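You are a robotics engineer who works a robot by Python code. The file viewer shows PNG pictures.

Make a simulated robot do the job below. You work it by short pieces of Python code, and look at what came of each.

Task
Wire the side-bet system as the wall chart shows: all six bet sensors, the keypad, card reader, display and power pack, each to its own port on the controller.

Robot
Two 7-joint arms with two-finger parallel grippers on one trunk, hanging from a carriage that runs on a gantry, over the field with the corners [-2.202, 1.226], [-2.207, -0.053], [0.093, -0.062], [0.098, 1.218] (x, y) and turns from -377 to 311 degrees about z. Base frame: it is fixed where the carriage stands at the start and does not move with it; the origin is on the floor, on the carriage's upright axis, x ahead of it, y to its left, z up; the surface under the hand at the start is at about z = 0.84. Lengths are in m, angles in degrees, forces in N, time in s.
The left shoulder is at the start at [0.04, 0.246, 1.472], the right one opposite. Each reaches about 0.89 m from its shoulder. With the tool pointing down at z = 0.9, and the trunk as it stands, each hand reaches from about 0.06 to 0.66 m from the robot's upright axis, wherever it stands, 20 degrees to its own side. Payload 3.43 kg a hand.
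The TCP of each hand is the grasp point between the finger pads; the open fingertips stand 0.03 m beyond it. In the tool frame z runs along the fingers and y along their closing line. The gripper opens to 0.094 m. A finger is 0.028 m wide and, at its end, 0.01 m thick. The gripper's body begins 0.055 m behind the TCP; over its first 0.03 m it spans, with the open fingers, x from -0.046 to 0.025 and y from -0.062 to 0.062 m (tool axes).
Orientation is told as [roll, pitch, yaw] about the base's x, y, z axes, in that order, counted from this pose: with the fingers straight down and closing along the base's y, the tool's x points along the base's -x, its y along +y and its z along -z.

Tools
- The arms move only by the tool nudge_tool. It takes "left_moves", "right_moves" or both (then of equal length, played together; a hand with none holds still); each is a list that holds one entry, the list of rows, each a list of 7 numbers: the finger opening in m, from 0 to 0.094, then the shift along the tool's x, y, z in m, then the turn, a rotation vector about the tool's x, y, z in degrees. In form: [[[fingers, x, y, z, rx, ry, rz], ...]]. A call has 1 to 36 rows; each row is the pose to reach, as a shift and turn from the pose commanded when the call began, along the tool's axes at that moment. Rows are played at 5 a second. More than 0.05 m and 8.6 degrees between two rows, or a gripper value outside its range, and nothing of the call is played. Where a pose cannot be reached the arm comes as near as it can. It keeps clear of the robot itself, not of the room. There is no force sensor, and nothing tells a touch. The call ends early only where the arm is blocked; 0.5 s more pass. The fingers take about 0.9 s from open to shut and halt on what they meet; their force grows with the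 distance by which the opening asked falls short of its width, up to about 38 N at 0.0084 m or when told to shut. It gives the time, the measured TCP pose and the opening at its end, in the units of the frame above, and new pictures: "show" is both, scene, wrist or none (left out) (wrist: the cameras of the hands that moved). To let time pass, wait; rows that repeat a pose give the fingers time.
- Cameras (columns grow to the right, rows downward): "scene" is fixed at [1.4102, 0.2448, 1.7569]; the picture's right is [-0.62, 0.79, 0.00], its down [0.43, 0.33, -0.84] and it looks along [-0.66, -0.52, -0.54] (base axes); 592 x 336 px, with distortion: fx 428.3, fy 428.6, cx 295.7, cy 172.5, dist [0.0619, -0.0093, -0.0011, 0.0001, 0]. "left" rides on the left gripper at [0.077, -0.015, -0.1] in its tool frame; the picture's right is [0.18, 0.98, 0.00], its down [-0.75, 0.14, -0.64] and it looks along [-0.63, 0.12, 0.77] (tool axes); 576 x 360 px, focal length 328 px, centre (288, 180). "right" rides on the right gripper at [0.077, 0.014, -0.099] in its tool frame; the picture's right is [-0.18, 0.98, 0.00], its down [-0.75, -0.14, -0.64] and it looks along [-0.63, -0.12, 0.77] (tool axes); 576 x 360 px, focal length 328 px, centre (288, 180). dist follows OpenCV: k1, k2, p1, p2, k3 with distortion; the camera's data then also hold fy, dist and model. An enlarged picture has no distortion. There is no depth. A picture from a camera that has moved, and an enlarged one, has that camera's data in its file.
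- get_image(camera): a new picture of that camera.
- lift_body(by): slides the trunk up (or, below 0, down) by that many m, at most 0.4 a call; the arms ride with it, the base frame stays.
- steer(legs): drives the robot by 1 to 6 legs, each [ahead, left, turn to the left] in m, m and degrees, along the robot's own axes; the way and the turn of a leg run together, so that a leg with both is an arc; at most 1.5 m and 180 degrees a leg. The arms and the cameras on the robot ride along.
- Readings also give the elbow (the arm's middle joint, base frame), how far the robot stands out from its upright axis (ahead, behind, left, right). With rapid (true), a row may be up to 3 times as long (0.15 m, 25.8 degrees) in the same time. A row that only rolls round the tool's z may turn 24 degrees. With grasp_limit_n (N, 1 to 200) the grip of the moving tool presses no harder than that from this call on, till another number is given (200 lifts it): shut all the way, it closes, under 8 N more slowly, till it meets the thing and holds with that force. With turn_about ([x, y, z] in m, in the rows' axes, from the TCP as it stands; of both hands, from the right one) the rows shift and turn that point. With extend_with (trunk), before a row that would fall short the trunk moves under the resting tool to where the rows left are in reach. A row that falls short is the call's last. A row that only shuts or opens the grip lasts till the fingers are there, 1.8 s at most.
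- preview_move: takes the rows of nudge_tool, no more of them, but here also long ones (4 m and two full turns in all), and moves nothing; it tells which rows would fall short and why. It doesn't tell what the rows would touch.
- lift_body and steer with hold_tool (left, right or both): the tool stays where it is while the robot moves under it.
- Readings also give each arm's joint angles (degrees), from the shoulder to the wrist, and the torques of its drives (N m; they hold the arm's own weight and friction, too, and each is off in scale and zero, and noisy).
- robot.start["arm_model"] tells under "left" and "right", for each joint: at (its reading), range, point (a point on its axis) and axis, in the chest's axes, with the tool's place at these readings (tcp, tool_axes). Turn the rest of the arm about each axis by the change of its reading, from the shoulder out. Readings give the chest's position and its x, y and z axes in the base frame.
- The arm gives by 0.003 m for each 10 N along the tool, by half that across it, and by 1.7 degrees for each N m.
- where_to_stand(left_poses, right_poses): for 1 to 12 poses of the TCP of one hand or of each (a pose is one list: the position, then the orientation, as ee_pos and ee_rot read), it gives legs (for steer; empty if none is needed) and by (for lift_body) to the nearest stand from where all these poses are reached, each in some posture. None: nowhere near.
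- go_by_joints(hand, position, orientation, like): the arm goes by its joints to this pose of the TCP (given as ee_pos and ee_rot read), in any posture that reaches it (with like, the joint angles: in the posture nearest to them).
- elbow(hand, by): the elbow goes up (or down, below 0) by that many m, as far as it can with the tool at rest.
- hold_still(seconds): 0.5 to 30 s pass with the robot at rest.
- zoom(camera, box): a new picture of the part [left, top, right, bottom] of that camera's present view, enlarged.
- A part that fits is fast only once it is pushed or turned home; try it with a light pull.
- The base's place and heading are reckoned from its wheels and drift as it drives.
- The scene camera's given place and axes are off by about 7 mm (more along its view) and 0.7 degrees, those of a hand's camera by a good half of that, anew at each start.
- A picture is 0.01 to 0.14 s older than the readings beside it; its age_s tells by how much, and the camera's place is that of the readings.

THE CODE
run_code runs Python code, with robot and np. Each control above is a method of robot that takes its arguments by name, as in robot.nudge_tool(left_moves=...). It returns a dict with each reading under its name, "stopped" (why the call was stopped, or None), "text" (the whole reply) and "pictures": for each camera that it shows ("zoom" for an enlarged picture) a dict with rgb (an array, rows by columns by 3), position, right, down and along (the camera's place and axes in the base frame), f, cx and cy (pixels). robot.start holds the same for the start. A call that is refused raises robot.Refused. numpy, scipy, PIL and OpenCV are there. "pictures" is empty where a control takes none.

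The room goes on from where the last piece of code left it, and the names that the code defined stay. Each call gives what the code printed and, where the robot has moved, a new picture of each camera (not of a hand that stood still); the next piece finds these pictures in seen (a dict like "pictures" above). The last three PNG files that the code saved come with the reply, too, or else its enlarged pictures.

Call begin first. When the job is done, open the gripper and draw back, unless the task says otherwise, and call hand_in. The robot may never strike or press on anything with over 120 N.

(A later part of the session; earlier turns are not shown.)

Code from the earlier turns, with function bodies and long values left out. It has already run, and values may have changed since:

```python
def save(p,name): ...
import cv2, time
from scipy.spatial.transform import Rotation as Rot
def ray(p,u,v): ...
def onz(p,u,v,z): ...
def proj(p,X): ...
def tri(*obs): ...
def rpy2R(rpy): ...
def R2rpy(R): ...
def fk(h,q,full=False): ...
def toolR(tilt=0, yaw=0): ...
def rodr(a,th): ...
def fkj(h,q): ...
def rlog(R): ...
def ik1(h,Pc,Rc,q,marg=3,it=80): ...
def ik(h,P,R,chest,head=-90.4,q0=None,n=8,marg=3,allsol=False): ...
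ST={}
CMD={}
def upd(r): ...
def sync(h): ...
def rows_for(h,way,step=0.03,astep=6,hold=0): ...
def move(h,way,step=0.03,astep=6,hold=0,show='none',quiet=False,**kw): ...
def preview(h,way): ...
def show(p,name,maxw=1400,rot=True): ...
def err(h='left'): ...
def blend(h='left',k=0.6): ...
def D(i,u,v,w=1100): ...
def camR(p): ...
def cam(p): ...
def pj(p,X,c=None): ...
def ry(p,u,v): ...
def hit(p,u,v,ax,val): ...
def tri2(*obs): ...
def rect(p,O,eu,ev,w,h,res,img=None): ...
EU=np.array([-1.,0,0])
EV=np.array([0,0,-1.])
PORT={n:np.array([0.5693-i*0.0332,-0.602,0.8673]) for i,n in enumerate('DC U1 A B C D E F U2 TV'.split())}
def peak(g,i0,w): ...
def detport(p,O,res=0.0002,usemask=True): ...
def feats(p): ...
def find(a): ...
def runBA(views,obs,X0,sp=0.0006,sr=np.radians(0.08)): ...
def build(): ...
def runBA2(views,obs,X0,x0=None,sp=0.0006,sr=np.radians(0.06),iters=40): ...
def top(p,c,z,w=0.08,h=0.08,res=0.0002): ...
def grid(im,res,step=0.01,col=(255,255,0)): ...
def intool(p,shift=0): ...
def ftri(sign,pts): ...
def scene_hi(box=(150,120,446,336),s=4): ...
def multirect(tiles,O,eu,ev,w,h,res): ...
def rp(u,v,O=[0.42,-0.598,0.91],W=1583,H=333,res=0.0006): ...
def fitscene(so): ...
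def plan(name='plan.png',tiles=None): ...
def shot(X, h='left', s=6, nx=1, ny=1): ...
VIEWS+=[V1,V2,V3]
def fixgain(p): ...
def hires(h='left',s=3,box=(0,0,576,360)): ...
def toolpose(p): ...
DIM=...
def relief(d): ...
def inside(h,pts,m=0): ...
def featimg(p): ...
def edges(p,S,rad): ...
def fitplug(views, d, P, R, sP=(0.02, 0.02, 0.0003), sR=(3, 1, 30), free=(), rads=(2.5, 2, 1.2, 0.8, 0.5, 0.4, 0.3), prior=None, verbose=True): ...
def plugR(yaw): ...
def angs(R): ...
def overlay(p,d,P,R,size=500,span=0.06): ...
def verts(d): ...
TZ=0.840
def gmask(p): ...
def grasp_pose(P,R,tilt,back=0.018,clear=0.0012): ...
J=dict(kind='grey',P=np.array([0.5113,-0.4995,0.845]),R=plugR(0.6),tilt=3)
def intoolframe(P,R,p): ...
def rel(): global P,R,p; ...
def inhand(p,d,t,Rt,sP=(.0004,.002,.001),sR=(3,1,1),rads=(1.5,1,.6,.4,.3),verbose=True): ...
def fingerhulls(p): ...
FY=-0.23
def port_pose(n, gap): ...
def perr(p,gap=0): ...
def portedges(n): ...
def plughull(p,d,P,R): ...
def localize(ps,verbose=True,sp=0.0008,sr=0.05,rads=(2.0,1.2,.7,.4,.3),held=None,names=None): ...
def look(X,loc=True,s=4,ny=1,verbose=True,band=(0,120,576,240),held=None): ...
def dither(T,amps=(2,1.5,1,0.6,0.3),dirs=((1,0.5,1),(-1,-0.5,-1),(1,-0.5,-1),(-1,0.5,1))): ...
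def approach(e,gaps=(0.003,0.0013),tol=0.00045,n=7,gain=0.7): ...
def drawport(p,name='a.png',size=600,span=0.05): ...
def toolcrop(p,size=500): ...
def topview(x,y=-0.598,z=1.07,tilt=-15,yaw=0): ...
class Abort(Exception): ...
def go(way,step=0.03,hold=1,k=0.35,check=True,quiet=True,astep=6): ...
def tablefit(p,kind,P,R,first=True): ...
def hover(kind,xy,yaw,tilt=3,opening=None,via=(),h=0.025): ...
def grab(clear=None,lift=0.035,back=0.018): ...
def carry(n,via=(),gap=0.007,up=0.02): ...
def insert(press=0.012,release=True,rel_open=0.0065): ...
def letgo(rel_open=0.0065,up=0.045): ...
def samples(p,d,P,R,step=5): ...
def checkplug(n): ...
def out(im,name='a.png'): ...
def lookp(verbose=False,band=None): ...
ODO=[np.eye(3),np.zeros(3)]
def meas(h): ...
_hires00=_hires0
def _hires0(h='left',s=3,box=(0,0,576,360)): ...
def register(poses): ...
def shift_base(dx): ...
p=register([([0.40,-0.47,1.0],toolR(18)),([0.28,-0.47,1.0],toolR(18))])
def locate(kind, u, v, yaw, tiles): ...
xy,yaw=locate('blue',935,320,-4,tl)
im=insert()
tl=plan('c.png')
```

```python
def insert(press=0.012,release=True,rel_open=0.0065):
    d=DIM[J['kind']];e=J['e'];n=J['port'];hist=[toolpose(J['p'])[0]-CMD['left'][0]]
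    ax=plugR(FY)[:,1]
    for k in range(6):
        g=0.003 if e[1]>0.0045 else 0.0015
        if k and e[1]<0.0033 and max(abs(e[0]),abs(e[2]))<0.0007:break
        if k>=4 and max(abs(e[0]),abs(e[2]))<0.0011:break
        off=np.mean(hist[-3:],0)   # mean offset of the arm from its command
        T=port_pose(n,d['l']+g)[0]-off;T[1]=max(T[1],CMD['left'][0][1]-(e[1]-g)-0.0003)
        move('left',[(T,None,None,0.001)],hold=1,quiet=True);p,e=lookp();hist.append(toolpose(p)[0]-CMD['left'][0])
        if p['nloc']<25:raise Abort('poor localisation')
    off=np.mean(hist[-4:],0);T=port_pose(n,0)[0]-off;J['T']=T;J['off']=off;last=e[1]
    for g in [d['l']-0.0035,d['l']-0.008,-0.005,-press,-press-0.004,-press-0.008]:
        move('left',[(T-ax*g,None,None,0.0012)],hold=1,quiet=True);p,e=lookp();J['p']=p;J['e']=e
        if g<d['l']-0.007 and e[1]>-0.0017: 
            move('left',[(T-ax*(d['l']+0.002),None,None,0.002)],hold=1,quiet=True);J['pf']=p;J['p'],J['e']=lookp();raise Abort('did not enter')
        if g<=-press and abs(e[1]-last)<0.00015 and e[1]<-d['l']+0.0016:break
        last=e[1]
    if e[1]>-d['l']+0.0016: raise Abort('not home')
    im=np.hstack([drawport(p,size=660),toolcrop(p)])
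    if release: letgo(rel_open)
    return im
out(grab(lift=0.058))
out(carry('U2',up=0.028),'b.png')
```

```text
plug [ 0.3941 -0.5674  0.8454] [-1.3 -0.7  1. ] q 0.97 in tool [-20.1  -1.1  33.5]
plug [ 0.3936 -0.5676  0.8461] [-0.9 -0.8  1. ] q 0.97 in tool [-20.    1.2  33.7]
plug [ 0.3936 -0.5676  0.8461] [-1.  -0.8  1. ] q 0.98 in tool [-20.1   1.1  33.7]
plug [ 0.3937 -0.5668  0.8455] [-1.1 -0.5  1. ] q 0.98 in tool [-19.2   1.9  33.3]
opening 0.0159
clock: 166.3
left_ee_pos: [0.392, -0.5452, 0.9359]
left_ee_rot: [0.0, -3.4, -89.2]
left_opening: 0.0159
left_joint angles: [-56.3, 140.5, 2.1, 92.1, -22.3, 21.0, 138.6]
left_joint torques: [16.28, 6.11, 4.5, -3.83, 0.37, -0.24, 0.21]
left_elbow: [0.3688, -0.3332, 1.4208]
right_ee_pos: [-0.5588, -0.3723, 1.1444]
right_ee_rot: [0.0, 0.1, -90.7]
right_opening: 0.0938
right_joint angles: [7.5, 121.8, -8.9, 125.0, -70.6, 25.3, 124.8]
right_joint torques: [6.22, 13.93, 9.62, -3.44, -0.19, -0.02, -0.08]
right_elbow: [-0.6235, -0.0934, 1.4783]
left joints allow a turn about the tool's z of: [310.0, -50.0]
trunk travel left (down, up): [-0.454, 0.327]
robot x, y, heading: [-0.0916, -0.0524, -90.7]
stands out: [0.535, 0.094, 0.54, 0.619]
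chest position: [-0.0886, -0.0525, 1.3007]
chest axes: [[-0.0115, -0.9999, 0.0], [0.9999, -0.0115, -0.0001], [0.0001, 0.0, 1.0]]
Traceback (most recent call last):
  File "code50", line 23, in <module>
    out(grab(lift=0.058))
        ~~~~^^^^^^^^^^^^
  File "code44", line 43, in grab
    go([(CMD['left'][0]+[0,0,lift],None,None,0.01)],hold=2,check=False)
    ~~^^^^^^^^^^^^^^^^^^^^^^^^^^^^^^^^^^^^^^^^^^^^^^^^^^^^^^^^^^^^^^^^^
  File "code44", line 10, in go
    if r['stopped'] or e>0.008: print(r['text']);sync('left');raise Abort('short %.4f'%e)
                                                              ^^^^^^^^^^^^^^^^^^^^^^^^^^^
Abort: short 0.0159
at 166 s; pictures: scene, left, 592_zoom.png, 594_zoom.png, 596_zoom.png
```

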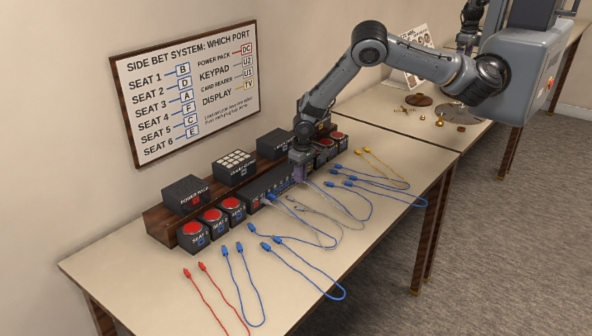

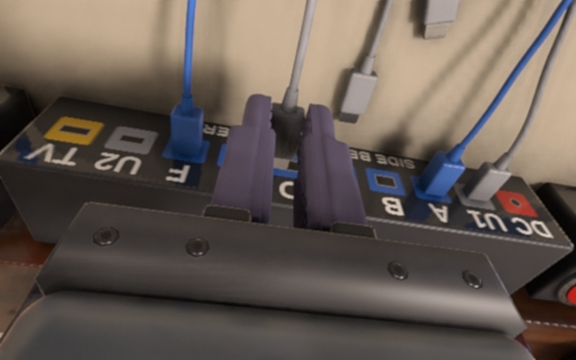

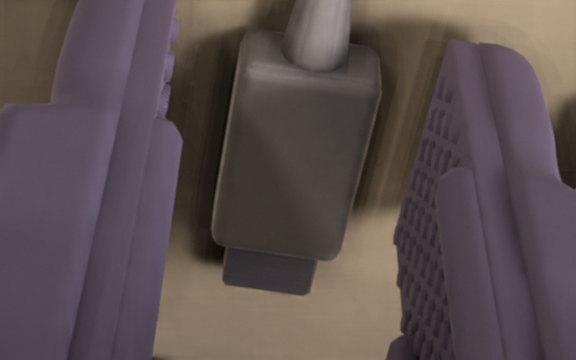

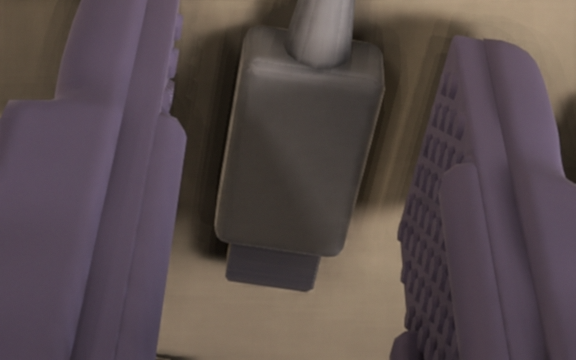

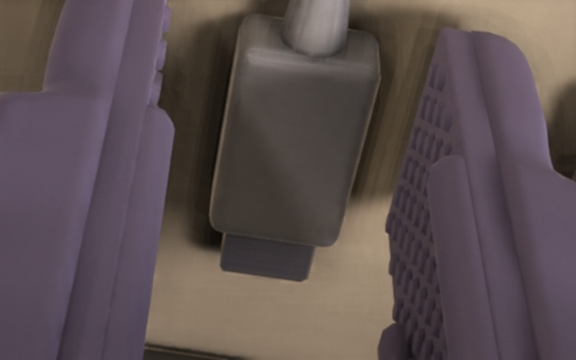

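```python
P,R=CMD['left']
preview('left',[(P-[0,0,0.03],R),(P-[0,0,0.05],R),(P-[0,0,0.058],R),(P-[0,0,0.066],R)])
ch=np.array(ST['chest position'])
for dz in (0,0.05,0.1):
    o=ik('left',P-[0,0,0.066],R,ch-[0,0,dz],head=-90.7,n=24,allsol=True);o=[a for a in o if a[0]<1];o.sort(key=lambda a:-a[2][2]);print(dz)
    for e,q,el in o[::max(1,len(o)//4)]: print('  ',q.round(0),el.round(2))
p=shot(P+R@[-0.012,0,0.033]);show(p,'a.png')
```

```text
left hand would fall short: row 4 (row 4: joint 1, 2 at its end (1 is at the shoulder); short by 0.008 m and 0.0 degrees; another posture of the arm reaches the last pose; with extend_with the robot looks for a place from which the rows are in reach)
0
   [ 102.   55. -144.   83.  -44.   10.  121.] [ 0.42 -0.31  1.32]
   [  90.   -2.  123.   80.   57.    2. -168.] [ 0.17 -0.44  1.29]
   [  86.   -4.  116.   79.   62.   -2. -164.] [ 0.16 -0.43  1.27]
   [  73.   -8.   95.   75.   77.  -17. -154.] [ 0.14 -0.42  1.2 ]
   [ 50.  61. -60.  75. -76. -17.  98.] [ 0.44 -0.25  1.19]
   [  23.    5.   42.   83.  -43. -105.    2.] [ 0.2  -0.25  1.  ]
0.05
   [-59. 144.  -2.  91. -15.  21. 142.] [ 0.35 -0.35  1.37]
   [  93.   -5.  116.   84.   64.    2. -168.] [ 0.15 -0.44  1.25]
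   [  80.   -9.   96.   80.   79.  -12. -160.] [ 0.13 -0.43  1.19]
   [ 58.  64. -64.  80. -81. -13. 103.] [ 0.45 -0.25  1.17]
0.1
   [-50. 144.  -4.  95. -19.  24. 141.] [ 0.36 -0.33  1.35]
   [-57. 125.  24.  92. -49.  16. 124.] [ 0.43 -0.29  1.29]
   [ 118.   60. -144.   90.  -57.   12.  120.] [ 0.44 -0.28  1.26]
   [  95.   -8.  109.   87.   72.    2. -168.] [ 0.14 -0.43  1.22]
   [  89.   -9.  101.   86.   78.   -3. -165.] [ 0.13 -0.43  1.19]
   [  87.   -9.   98.   85.   80.   -5. -164.] [ 0.13 -0.43  1.18]
   [ 81.  68. -89.  85. -79.  -4. 109.] [ 0.46 -0.26  1.18]
at 166 s; pictures: scene, a.png
```

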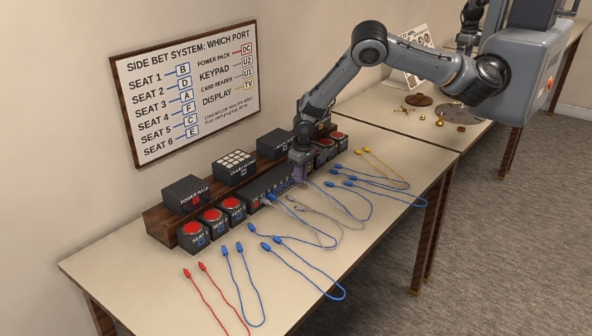

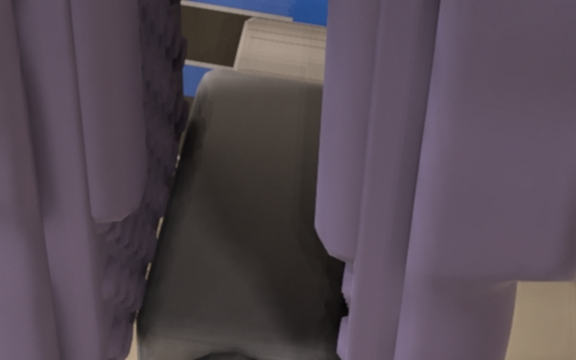

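```python
r=upd(robot.lift_body(by=-0.07,hold_tool='left'));print(r['stopped'],r['left_joint angles'],r['left_ee_pos'],r['chest position'],r['right_ee_pos']);sync('left');sync('right')
_move=move
def move(h,way,**kw):
    r=_move(h,way,**kw)
    if 'short' in r['text']: print(r['text'][:400]);sync(h);raise Abort('fell short')
    return r
P,R=CMD['left']
go([([P[0],P[1],0.8885],None,None,0.012),([P[0],P[1],0.8795],None,None,0.003)],hold=2)
move('left',[(None,None,0.03)],hold=2)
go([(CMD['left'][0]+[0,0,0.018],None,None,0.008)],hold=2)
p=look(J['P']-J['R'][:,1]*0.008,loc=False,verbose=False);P,R,q=tablefit(p,'grey',J['P']+[0,0.002,0],J['R']);J.update(P=P,R=R,q=q);out(overlay(p,DIM['grey'],P,R))
```

```text
None [-44.9, 141.0, -0.3, 96.2, -27.6, 25.6, 137.4] [0.3932, -0.5468, 0.936] [-0.0875, -0.0539, 1.2313] [-0.5589, -0.3718, 1.0763]
left at [ 0.3923 -0.5464  0.8796] err mm [-0.7  0.4  0.1] deg [-0.1 -0.   0.2] open 0.0297 q [-54.8, 135.9, 7.8, 92.4, -30.9, 20.2, 134.0]  
plug [ 0.3939 -0.5685  0.8455] [-0.8 -0.4  0.6] q 0.98 in tool [-18.5   1.4  53.2]
at 172 s; pictures: scene, right, left, a.png
```

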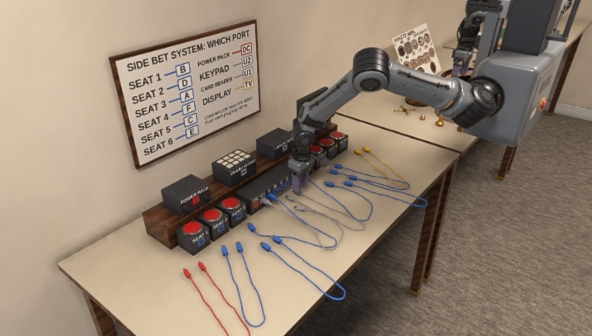

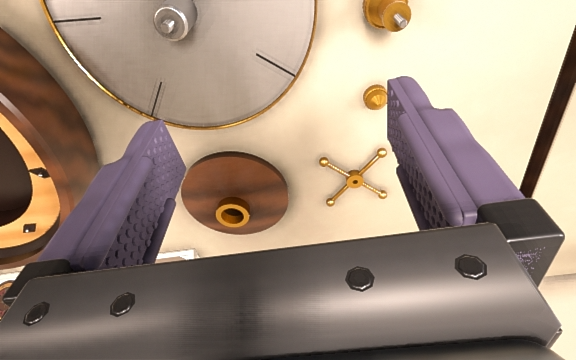

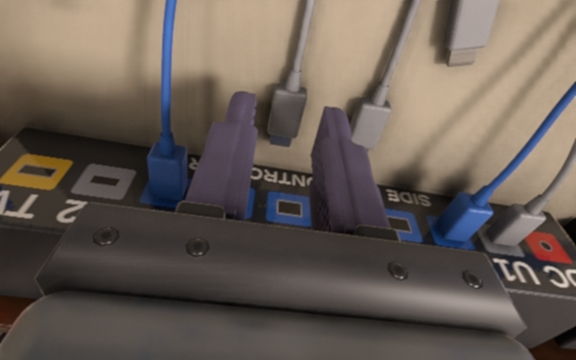

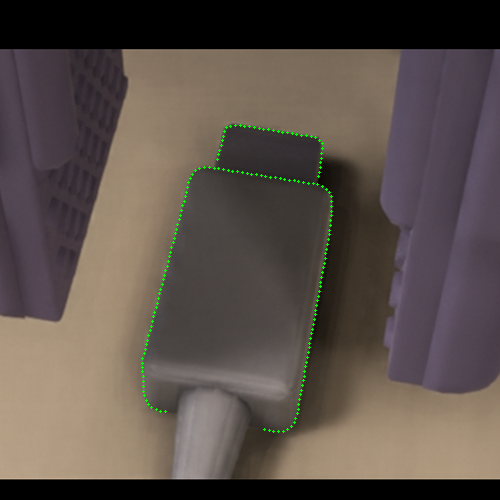

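```python
def grab(clear=None,lift=0.035,back=0.018):
    kind=J['kind'];d=DIM[kind];P,R=J['P'],J['R'];clear=clear or (0.0015 if d['H']<0.011 else 0.002)
    G,Rg=grasp_pose(P,R,J['tilt'],back,clear)
    go([(G+[0,0,0.014],Rg,None,0.006),(G,Rg,None,0.004)],hold=2,k=0.2)
    for k in range(5):
        p=look(P-R[:,1]*0.008,loc=False,verbose=False);P,R,q=tablefit(p,kind,P,R,False);J['im']=overlay(p,d,P,R)
        G,Rg=grasp_pose(P,R,J['tilt'],back,clear);G[2]+=P[2]-TZ-d['H']/2;e=G-toolpose(p)[0]
        if q<0.5: raise Abort('poor fit')
        if np.linalg.norm(e[:2])<0.0018 and abs(e[2])<0.0012:break
        if np.linalg.norm(e)>0.006 or k==4: raise Abort('not at the grasp pose')
        move('left',[(CMD['left'][0]+0.6*e,None,None,0.001)],hold=1,quiet=True)
    t,Rt=intoolframe(P,R,p);J['pre']=p;im0=J['im']
    Rw=toolpose(p)[1];a=Rw[:,0];yawt=np.degrees(np.arctan2(-a[0],a[1]));J['dtilt']=np.degrees(np.arcsin(-a[2]))-J['tilt']
    Rt=Rw.T@plugR(yawt);t[1]=0
    r=move('left',[(None,None,0.0)],hold=1,quiet=True);print('opening',r['left_opening'])
    if abs(r['left_opening']-(d['W']-0.001))>0.002: raise Abort('grip width')
    go([(CMD['left'][0]+[0,0,lift],None,None,0.01)],hold=2)
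    Pm,Rm=meas('left');p=look(Pm+Rm@(t+[0.009,0,0]),loc=False,verbose=False)
    t2,Rt2,P,R=inhand(p,d,t,Rt,sP=(.0004,.002,.0002),sR=(1,.3,.3),verbose=False)
    print('in hand',(t2*1000).round(2),'was',(t*1000).round(2),'pitch change',round(np.degrees(rlog(Rt.T@Rt2))[0],1),'dtilt',round(J['dtilt'],2))
    J.update(t=t2,Rt=Rt,pl=p);return np.hstack([im0,overlay(p,d,P,R)])
out(grab(lift=0.058))
out(carry('U2',up=0.028),'b.png');print(ST['left_joint angles'])
```

```text
plug [ 0.3943 -0.5676  0.8456] [-1.  -0.5  0.5] q 0.95 in tool [-16.7   0.   27.5]
opening 0.0158
in hand [-16.98   0.3   27.52] was [-16.69   0.    27.49] pitch change -0.1 dtilt 0.33
tip (x,gap,z) [-0.37  9.01 -0.8 ] act-cmd [-0.6  1.4 -0.6] rot [ 0.2 -0.   0.1] n 467 tq [-2.62, 0.35, -0.34]
[-56.2, 138.5, 20.3, 97.7, -40.0, 16.6, 140.1]
at 180 s; pictures: scene, left, a.png, b.png
```

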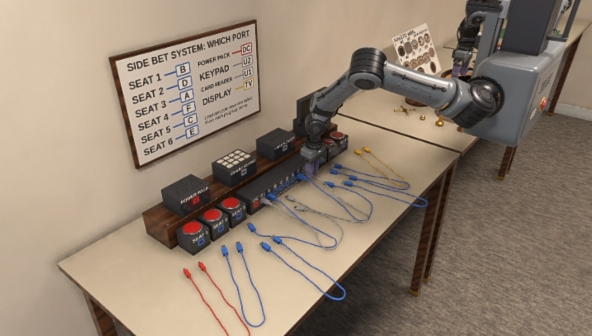

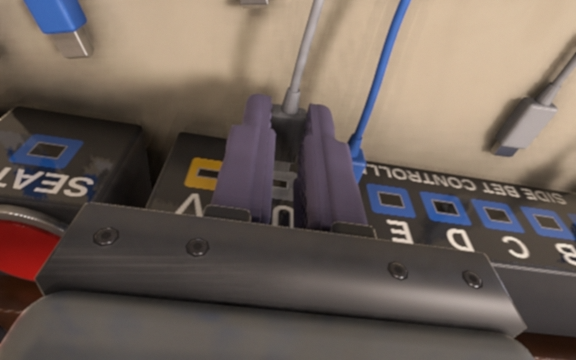

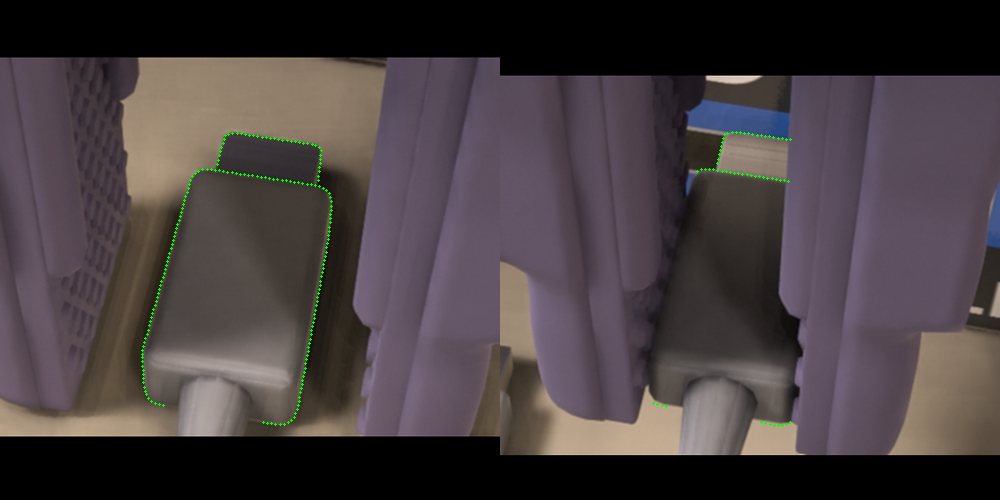

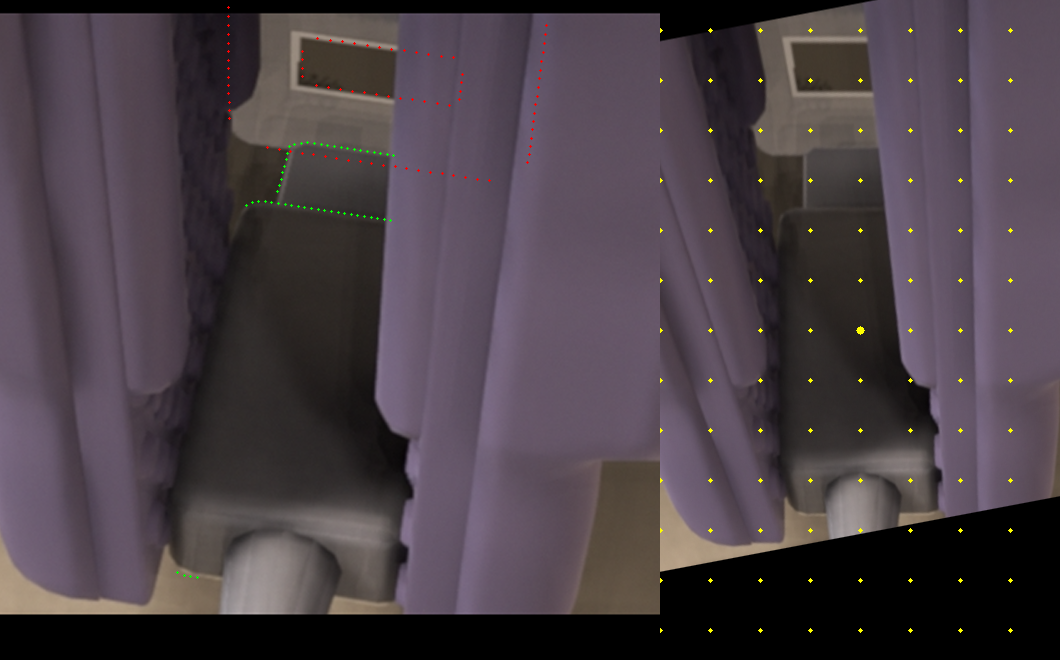

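```python
im=insert();out(np.hstack([im,checkplug('U2')]))
go([([0.30,-0.55,0.99],toolR(10))]);tl=plan('c.png')
```

```text
tip (x,gap,z) [-0.01  2.12  0.73] act-cmd [-0.7  0.5  0.2] rot [ 0.1 -0.   0.1] n 435 tq [-3.11, 0.29, -0.21]
tip (x,gap,z) [-0.01  1.22  0.46] act-cmd [-0.7  0.5  0.4] rot [ 0.2 -0.   0.1] n 452 tq [-3.16, 0.38, -0.19]
tip (x,gap,z) [ 0.02 -1.44  0.79] act-cmd [-0.7  2.7  0.9] rot [0.3 0.  0.1] n 431 tq [-3.33, 0.86, -0.76]
tip (x,gap,z) [ 0.16 -3.91  0.78] act-cmd [-0.5  4.6  1.1] rot [0.6 0.1 0.1] n 425 tq [-5.55, 1.7, -1.66]
tip (x,gap,z) [ 0.45 -8.31  0.7 ] act-cmd [-0.2  6.1  1.1] rot [0.7 0.  0. ] n 396 tq [-5.4, 1.87, -1.8]
tip (x,gap,z) [ 0.41 -8.45  0.6 ] act-cmd [-0.3 12.6  1.3] rot [1.5 0.  0.1] n 391 tq [-10.1, 4.19, -3.92]
U2 body front minus port mm [0.15 0.73 0.02] angles [-0.4 -0.9 -0.7] inl 0.77 nloc 436
at 194 s; pictures: scene, left, a.png, c.png
```

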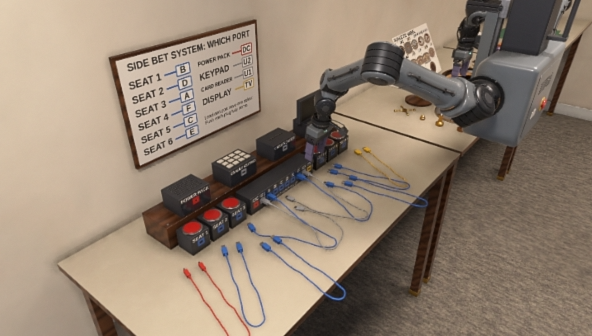

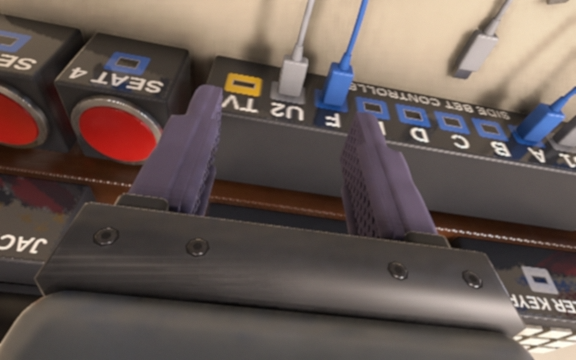

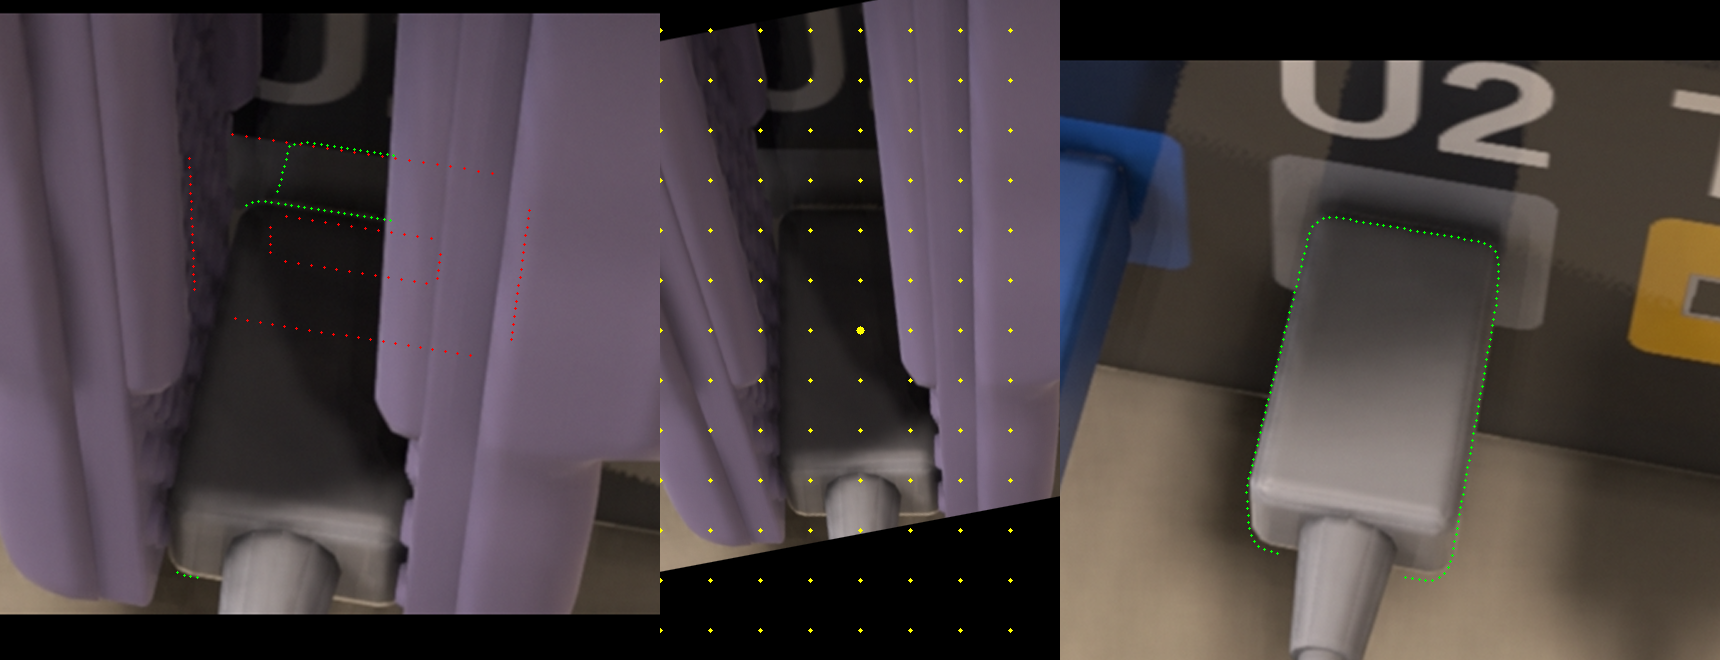

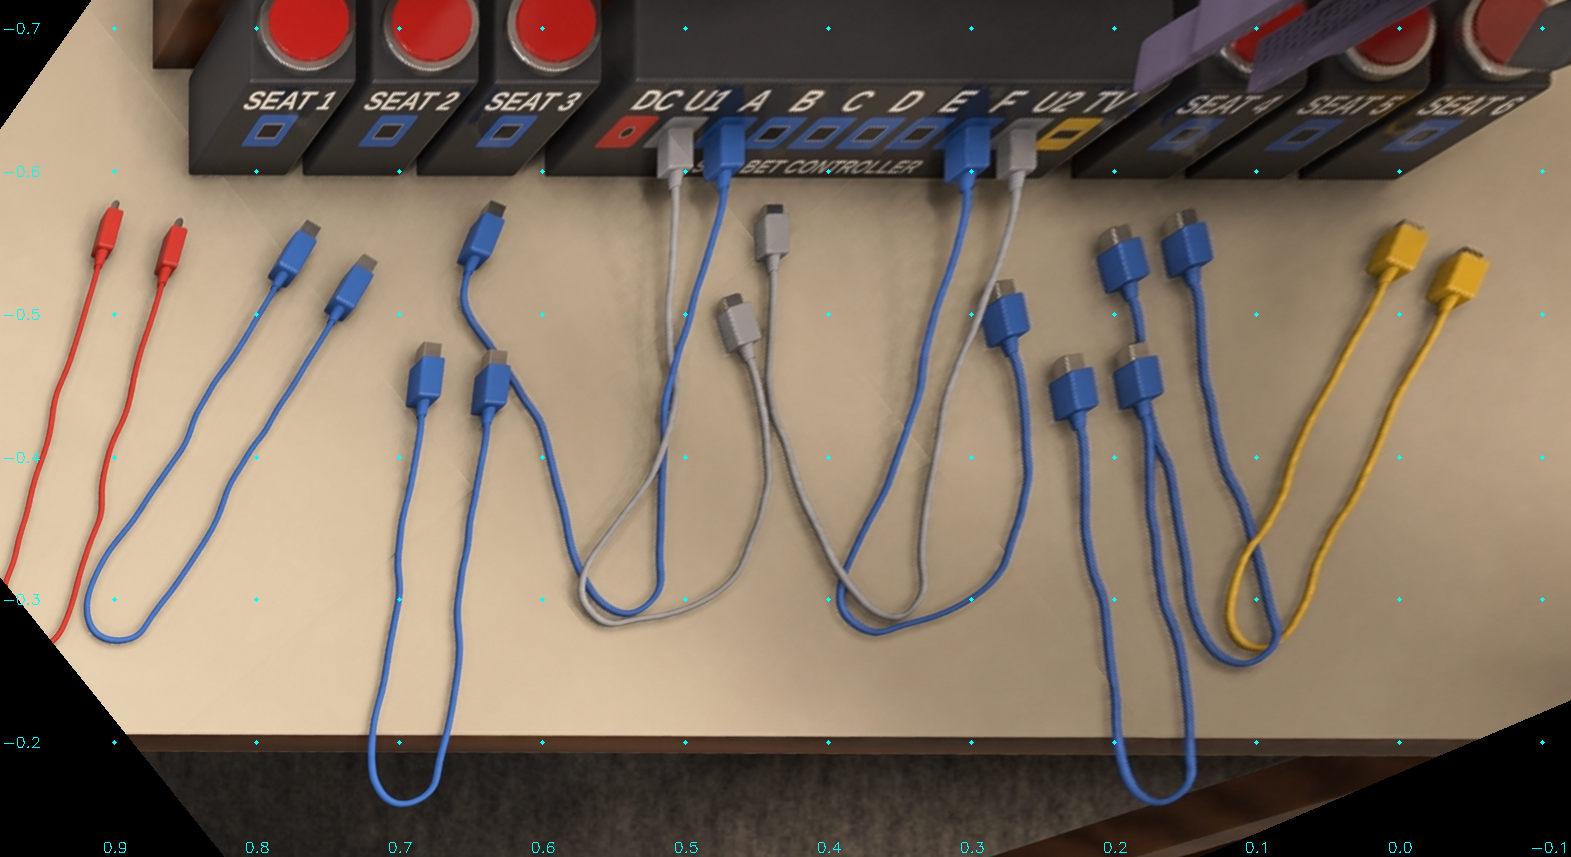

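```python
EXTRA={}
def learn_label(p,n,w=0.125,z0=0.013,z1=0.034,res=0.00015):
    O=PORT[n]+[0,0,(z0+z1)/2];eu=np.array([-1,0.004,0.]);im=rect(p,O,eu,EV,w,z1-z0,res);mk=cv2.erode(rect(p,O,eu,EV,w,z1-z0,res,img=gmask(p)),np.ones((21,21),np.uint8))
    g=cv2.GaussianBlur(np.sqrt(im.min(2).astype(np.float32)+5),(0,0),1.0);v=g[mk>0];lo,hi=np.percentile(v,30),np.percentile(v,97);B=(g>(lo+hi)/2).astype(np.uint8)
    gx=cv2.Sobel(g,cv2.CV_32F,1,0,ksize=5);gy=cv2.Sobel(g,cv2.CV_32F,0,1,ksize=5);H,W=g.shape;X=[];N=[];vis=im.copy()
    for c in cv2.findContours(B,cv2.RETR_LIST,cv2.CHAIN_APPROX_NONE)[0]:
        x,y,cw,ch=cv2.boundingRect(c)
        if ch<15 or ch>110 or y<2 or y+ch>H-2:continue
        for u,v in c[::9,0]:
            m=np.hypot(gx[v,u],gy[v,u])
            if mk[v,u]==0 or m<1e-3:continue
            d=-np.array([gx[v,u],gy[v,u]])/m;uu=np.array([u,v])+.5+.5*d
            X.append(O+(uu[0]-W/2)*res*eu+(uu[1]-H/2)*res*EV);N.append(d[0]*EU+d[1]*EV);cv2.circle(vis,(int(u),int(v)),1,(255,0,0),-1)
    EXTRA[n]=(np.array(X)-PORT[n],np.array(N));print(n,len(X));return vis
_portedges=portedges
def portedges(n):
    X,N,pol=_portedges(n)
    if n in EXTRA: X=np.vstack([X,EXTRA[n][0]+PORT[n]]);N=np.vstack([N,EXTRA[n][1]]);pol=np.r_[pol,-np.ones(len(EXTRA[n][0]))]
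    return X,N,pol
UV={}
for n,x in (('CR',0.32),('KP',0.535)):
    go([([x,-0.535,1.05],toolR(25),0.094)],hold=2);p=hires(s=3,box=(0,0,576,240));localize(p);UV[n]=p
    d=detport(p,PORT[n]);print(n,((d[0]-PORT[n])*1000).round(2))
out(np.vstack([learn_label(UV['CR'],'CR'),learn_label(UV['KP'],'KP'),learn_label(VIEWS[5],'PP')]));show(UV['KP'],'b.png')
for tilt in (3,8,12,18):
    Rt=toolR(tilt);T=PORT['KP']-Rt@np.array([-0.018,0,0.027])
    print(tilt);preview('left',[(T+[0,0.03,0.02],Rt),(T+[0,-0.016,0],Rt)])
```

```text
loc [('A', 29), ('B', 85), ('C', 67), ('CR', 94), ('D', 78), ('DC', 48), ('E', 88), ('F', 32), ('KP', 87), ('TV', 20), ('U1', 31), ('U2', 25)] inl 0.78 [-0.1  -0.25  0.62] [ 0.   -0.01 -0.03] sd [0.1  0.11 0.12]
CR [-0.01  0.   -0.02]
loc [('A', 12), ('CR', 78), ('DC', 84), ('KP', 105), ('PP', 60), ('S2', 74), ('S3', 86), ('U1', 33)] inl 0.81 [-0.77 -0.01  0.18] [ 0.01 -0.01 -0.05] sd [0.08 0.11 0.13]
KP [0.   0.   0.03]
CR 407
KP 401
PP 364
3
left hand would fall short: row 5 (row 5: joint 1, 2 at its end (1 is at the shoulder); short by 0.021 m and 0.0 degrees; another posture of the arm reaches the last pose; with extend_with the robot looks for a place from which the rows are in reach)
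8
left hand would fall short: row 5 (row 5: joint 1 at its end (1 is at the shoulder); short by 0.005 m and 0.0 degrees; another posture of the arm reaches the last pose; with extend_with the robot looks for a place from which the rows are in reach)
12
every row is in reach
18
every row is in reach
at 197 s; pictures: scene, left, a.png, b.png
```

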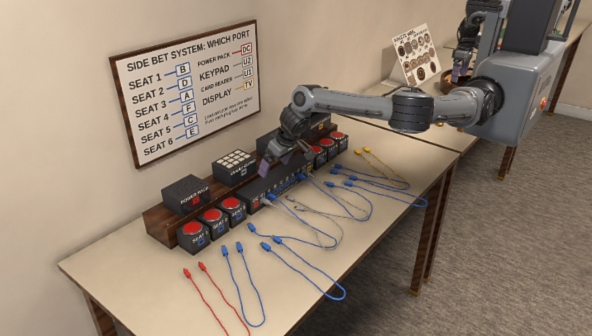

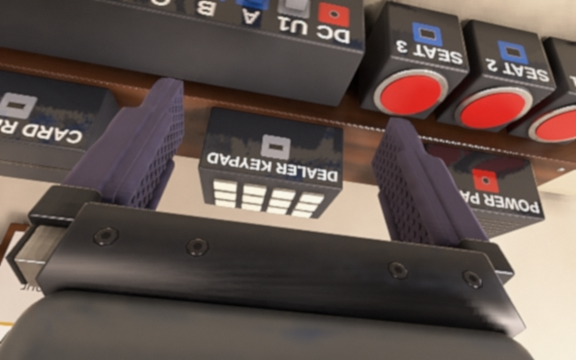

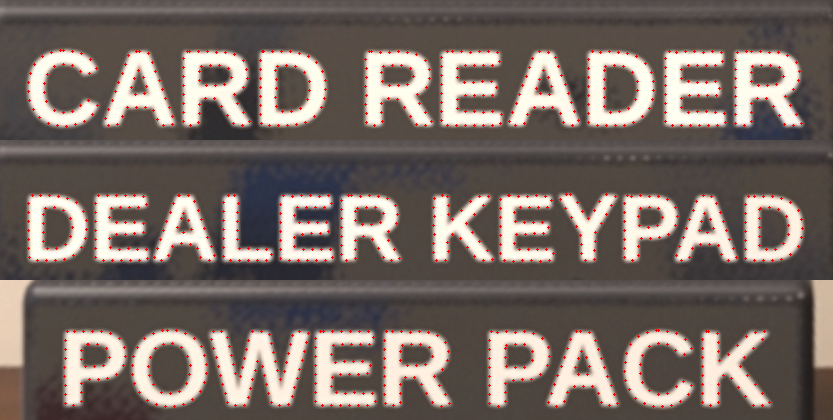

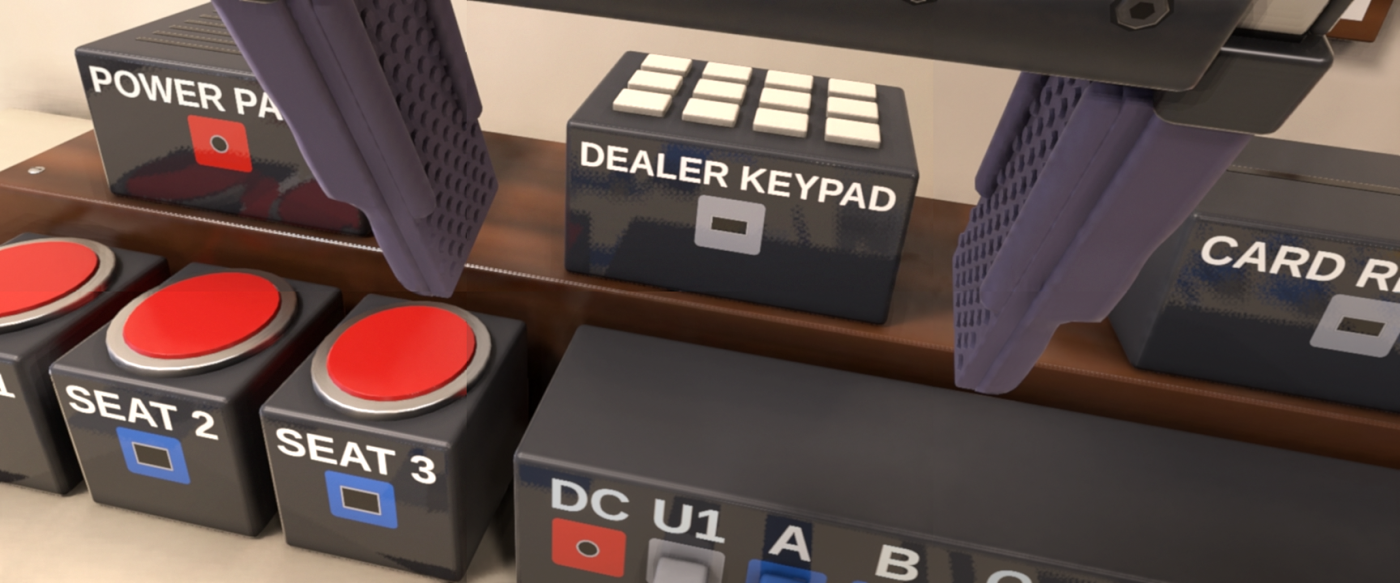

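```python
go([([0.40,-0.50,1.02],toolR(18))])
shift_base(0.10)
p=register([([0.46,-0.48,1.0],toolR(18))])
Rt=toolR(7);T=PORT['KP']-Rt@np.array([-0.018,0,0.027]);preview('left',[(T+[0,0.03,0.02],Rt),(T+[0,-0.02,0],Rt)])
out(hover('grey',(0.4397,-0.5673),1.4,tilt=7,h=0.035));show(hires(s=2,box=(0,0,576,180)),'b.png')
```

```text
None [0.0133, -0.0559, -90.5] [0.0094, -0.0533, 1.2294]
loc [('A', 34), ('B', 94), ('C', 93), ('D', 81), ('DC', 25), ('E', 9), ('F', 9), ('S2', 76), ('S3', 92), ('TV', 80), ('U1', 51), ('U2', 51)] inl 0.80 [-0.05  0.95 -0.19] [-0.13 -0.05 -0.08] sd [0.08 0.3  0.35]
yaw [-0.08] shift [-0.1  0.9 -0.2]
every row is in reach
plug [ 0.4401 -0.5663  0.845 ] [-1.2 -0.5  0.9] q 0.98 in tool [-11.3   0.   65.3]
at 203 s; pictures: scene, right, left, a.png, b.png
```

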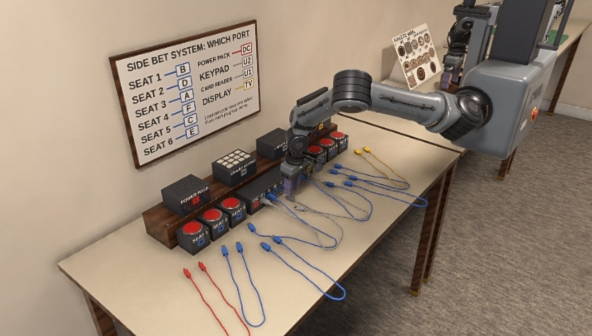

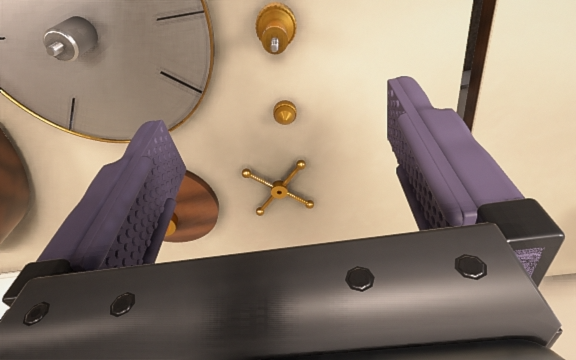

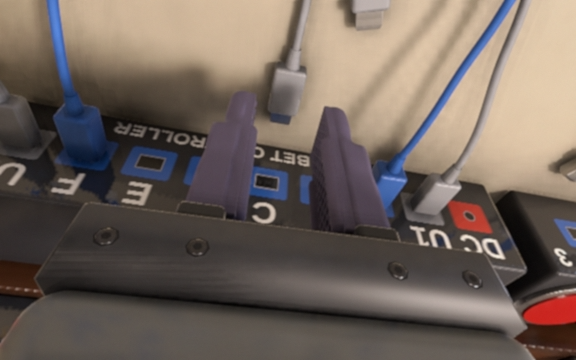

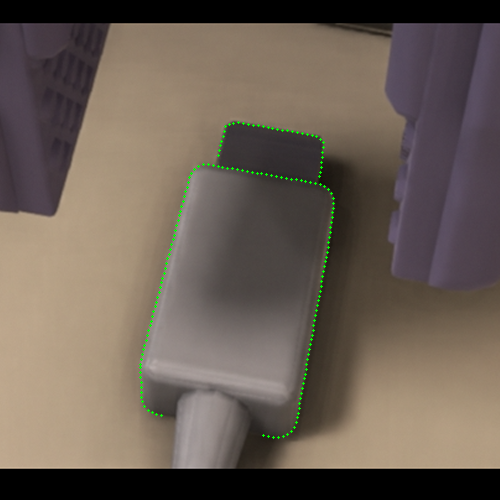

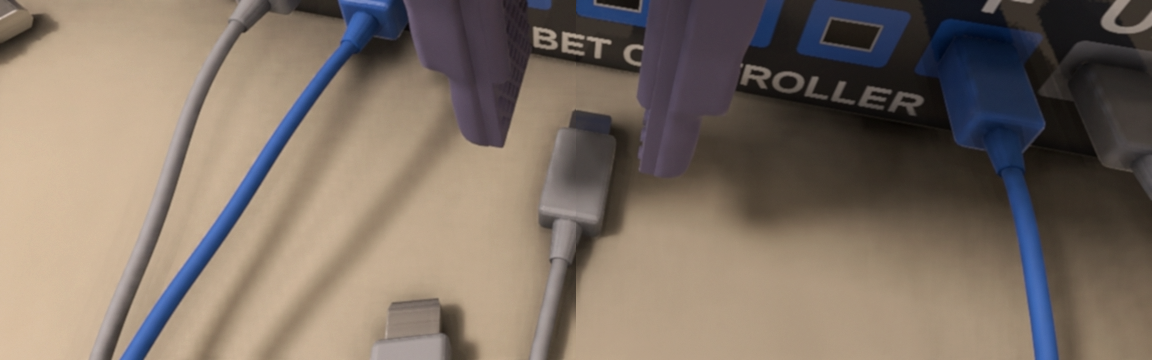

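```python
im=grab(lift=0.06);out(im)
J['t']=J['t']+[-0.0004,0,0.0005]
P=CMD['left'][0]
out(carry('KP',via=[[P[0]+0.01,P[1],0.985],[0.53,-0.58,0.99]],up=0.004),'b.png');show(J['p']['wide'],'c.png')
```

```text
plug [ 0.4403 -0.5653  0.8453] [-1.2 -0.6  0.7] q 0.93 in tool [-16.4  -1.4  31.8]
plug [ 0.4392 -0.5653  0.8454] [-1.1 -0.6  0.7] q 0.92 in tool [-17.7  -0.8  30.4]
opening 0.0157
in hand [-17.61   0.2   30.42] was [-17.65   0.    30.39] pitch change -0.7 dtilt 0.12
tip (x,gap,z) [-0.06  7.19  0.79] act-cmd [ 0.1 -0.1  0.9] rot [ 0.1 -0.1 -0.1] n 184 tq [-4.6, 0.44, -0.37]
at 212 s; pictures: scene, left, a.png, b.png, c.png
```

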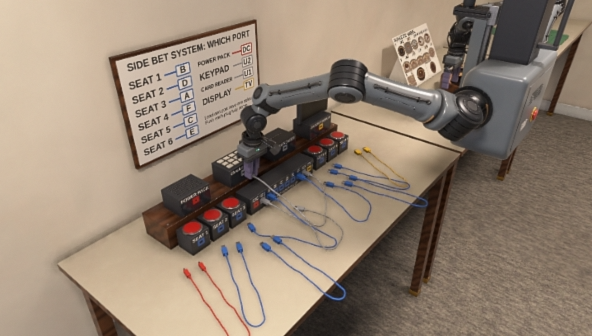

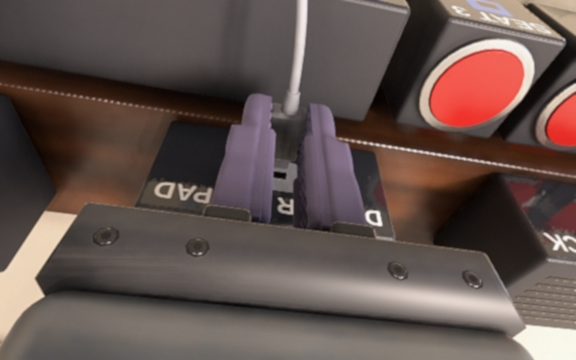

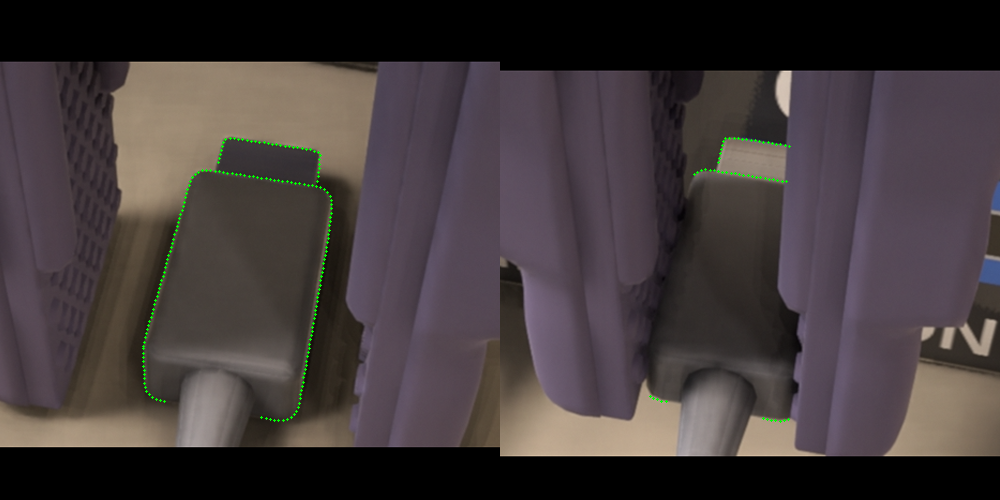

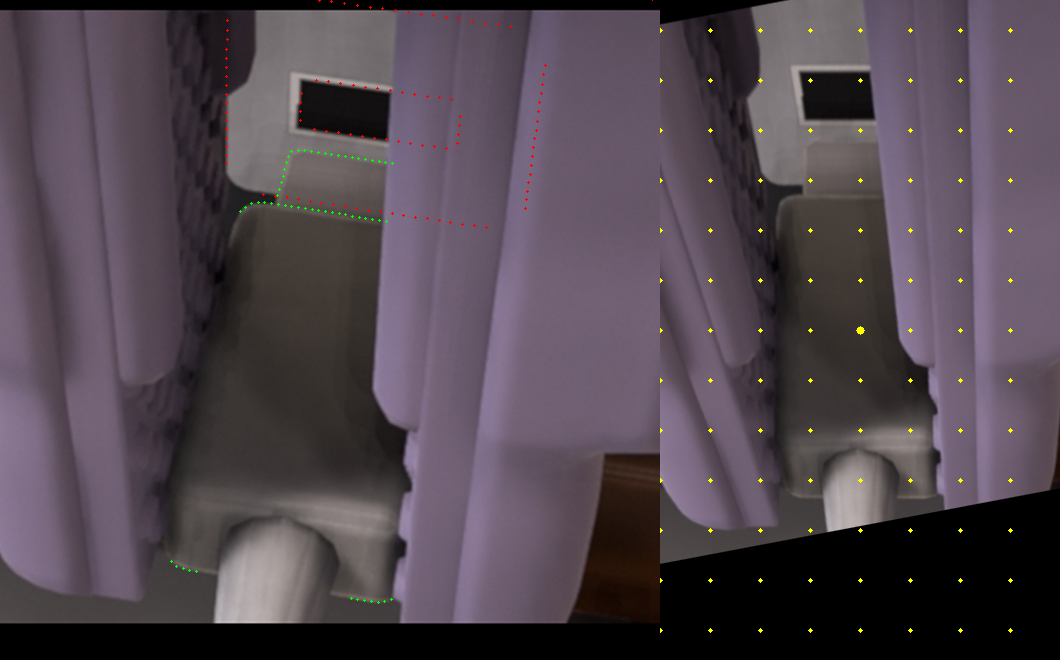

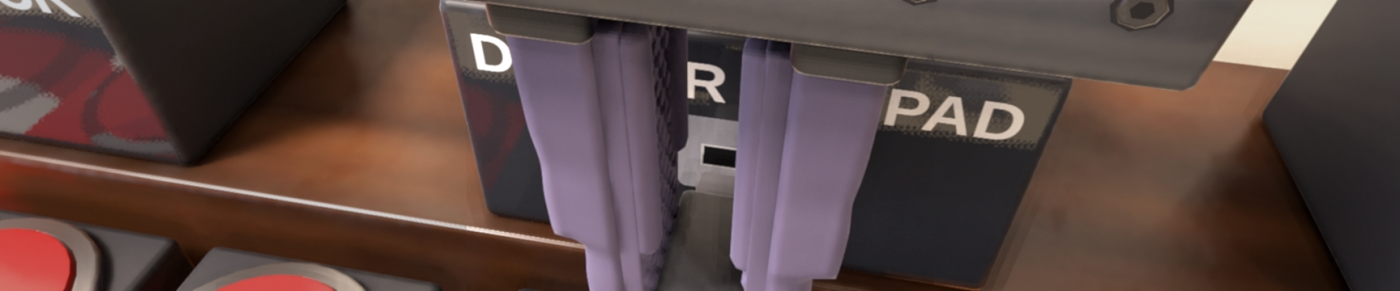

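```python
im=insert();out(np.hstack([im,checkplug('KP')]))
go([([0.47,-0.58,1.06],toolR(15))]);p=hires(s=3,box=(0,0,576,240));localize(p);show(p,'b.png');tl=plan('c.png')
```

```text
tip (x,gap,z) [0.63 2.65 0.67] act-cmd [ 0.7 -0.5  1.6] rot [ 0.1 -0.1 -0. ] n 193 tq [-4.77, 0.45, -0.38]
tip (x,gap,z) [-0.24 -2.07  0.65] act-cmd [0.1 0.9 2.1] rot [ 0.4 -0.1  0. ] n 191 tq [-5.83, 1.45, -0.72]
tip (x,gap,z) [ 0.23 -4.59  0.61] act-cmd [0.6 2.8 2.2] rot [ 0.6  0.1 -0. ] n 199 tq [-6.33, 2.34, -1.54]
tip (x,gap,z) [ 0.31 -8.63  0.49] act-cmd [0.5 4.7 2.2] rot [ 0.8 -0.1  0.2] n 205 tq [-6.6, 3.2, -1.56]
tip (x,gap,z) [ 0.35 -8.64  0.38] act-cmd [ 0.9 11.3  2.5] rot [1.6 0.4 0.1] n 211 tq [-10.18, 5.9, -4.58]
KP body front minus port mm [0.22 0.75 0.04] angles [-0.8 -1.  -0.7] inl 0.76 nloc 609
loc [('A', 9), ('CR', 436), ('DC', 70), ('KP', 163), ('PP', 171), ('S2', 10), ('S3', 47), ('U1', 22)] inl 0.83 [-0.05 -1.69  0.41] [0.03 0.02 0.08] sd [0.07 0.06 0.05]
at 226 s; pictures: scene, left, a.png, b.png, c.png
```

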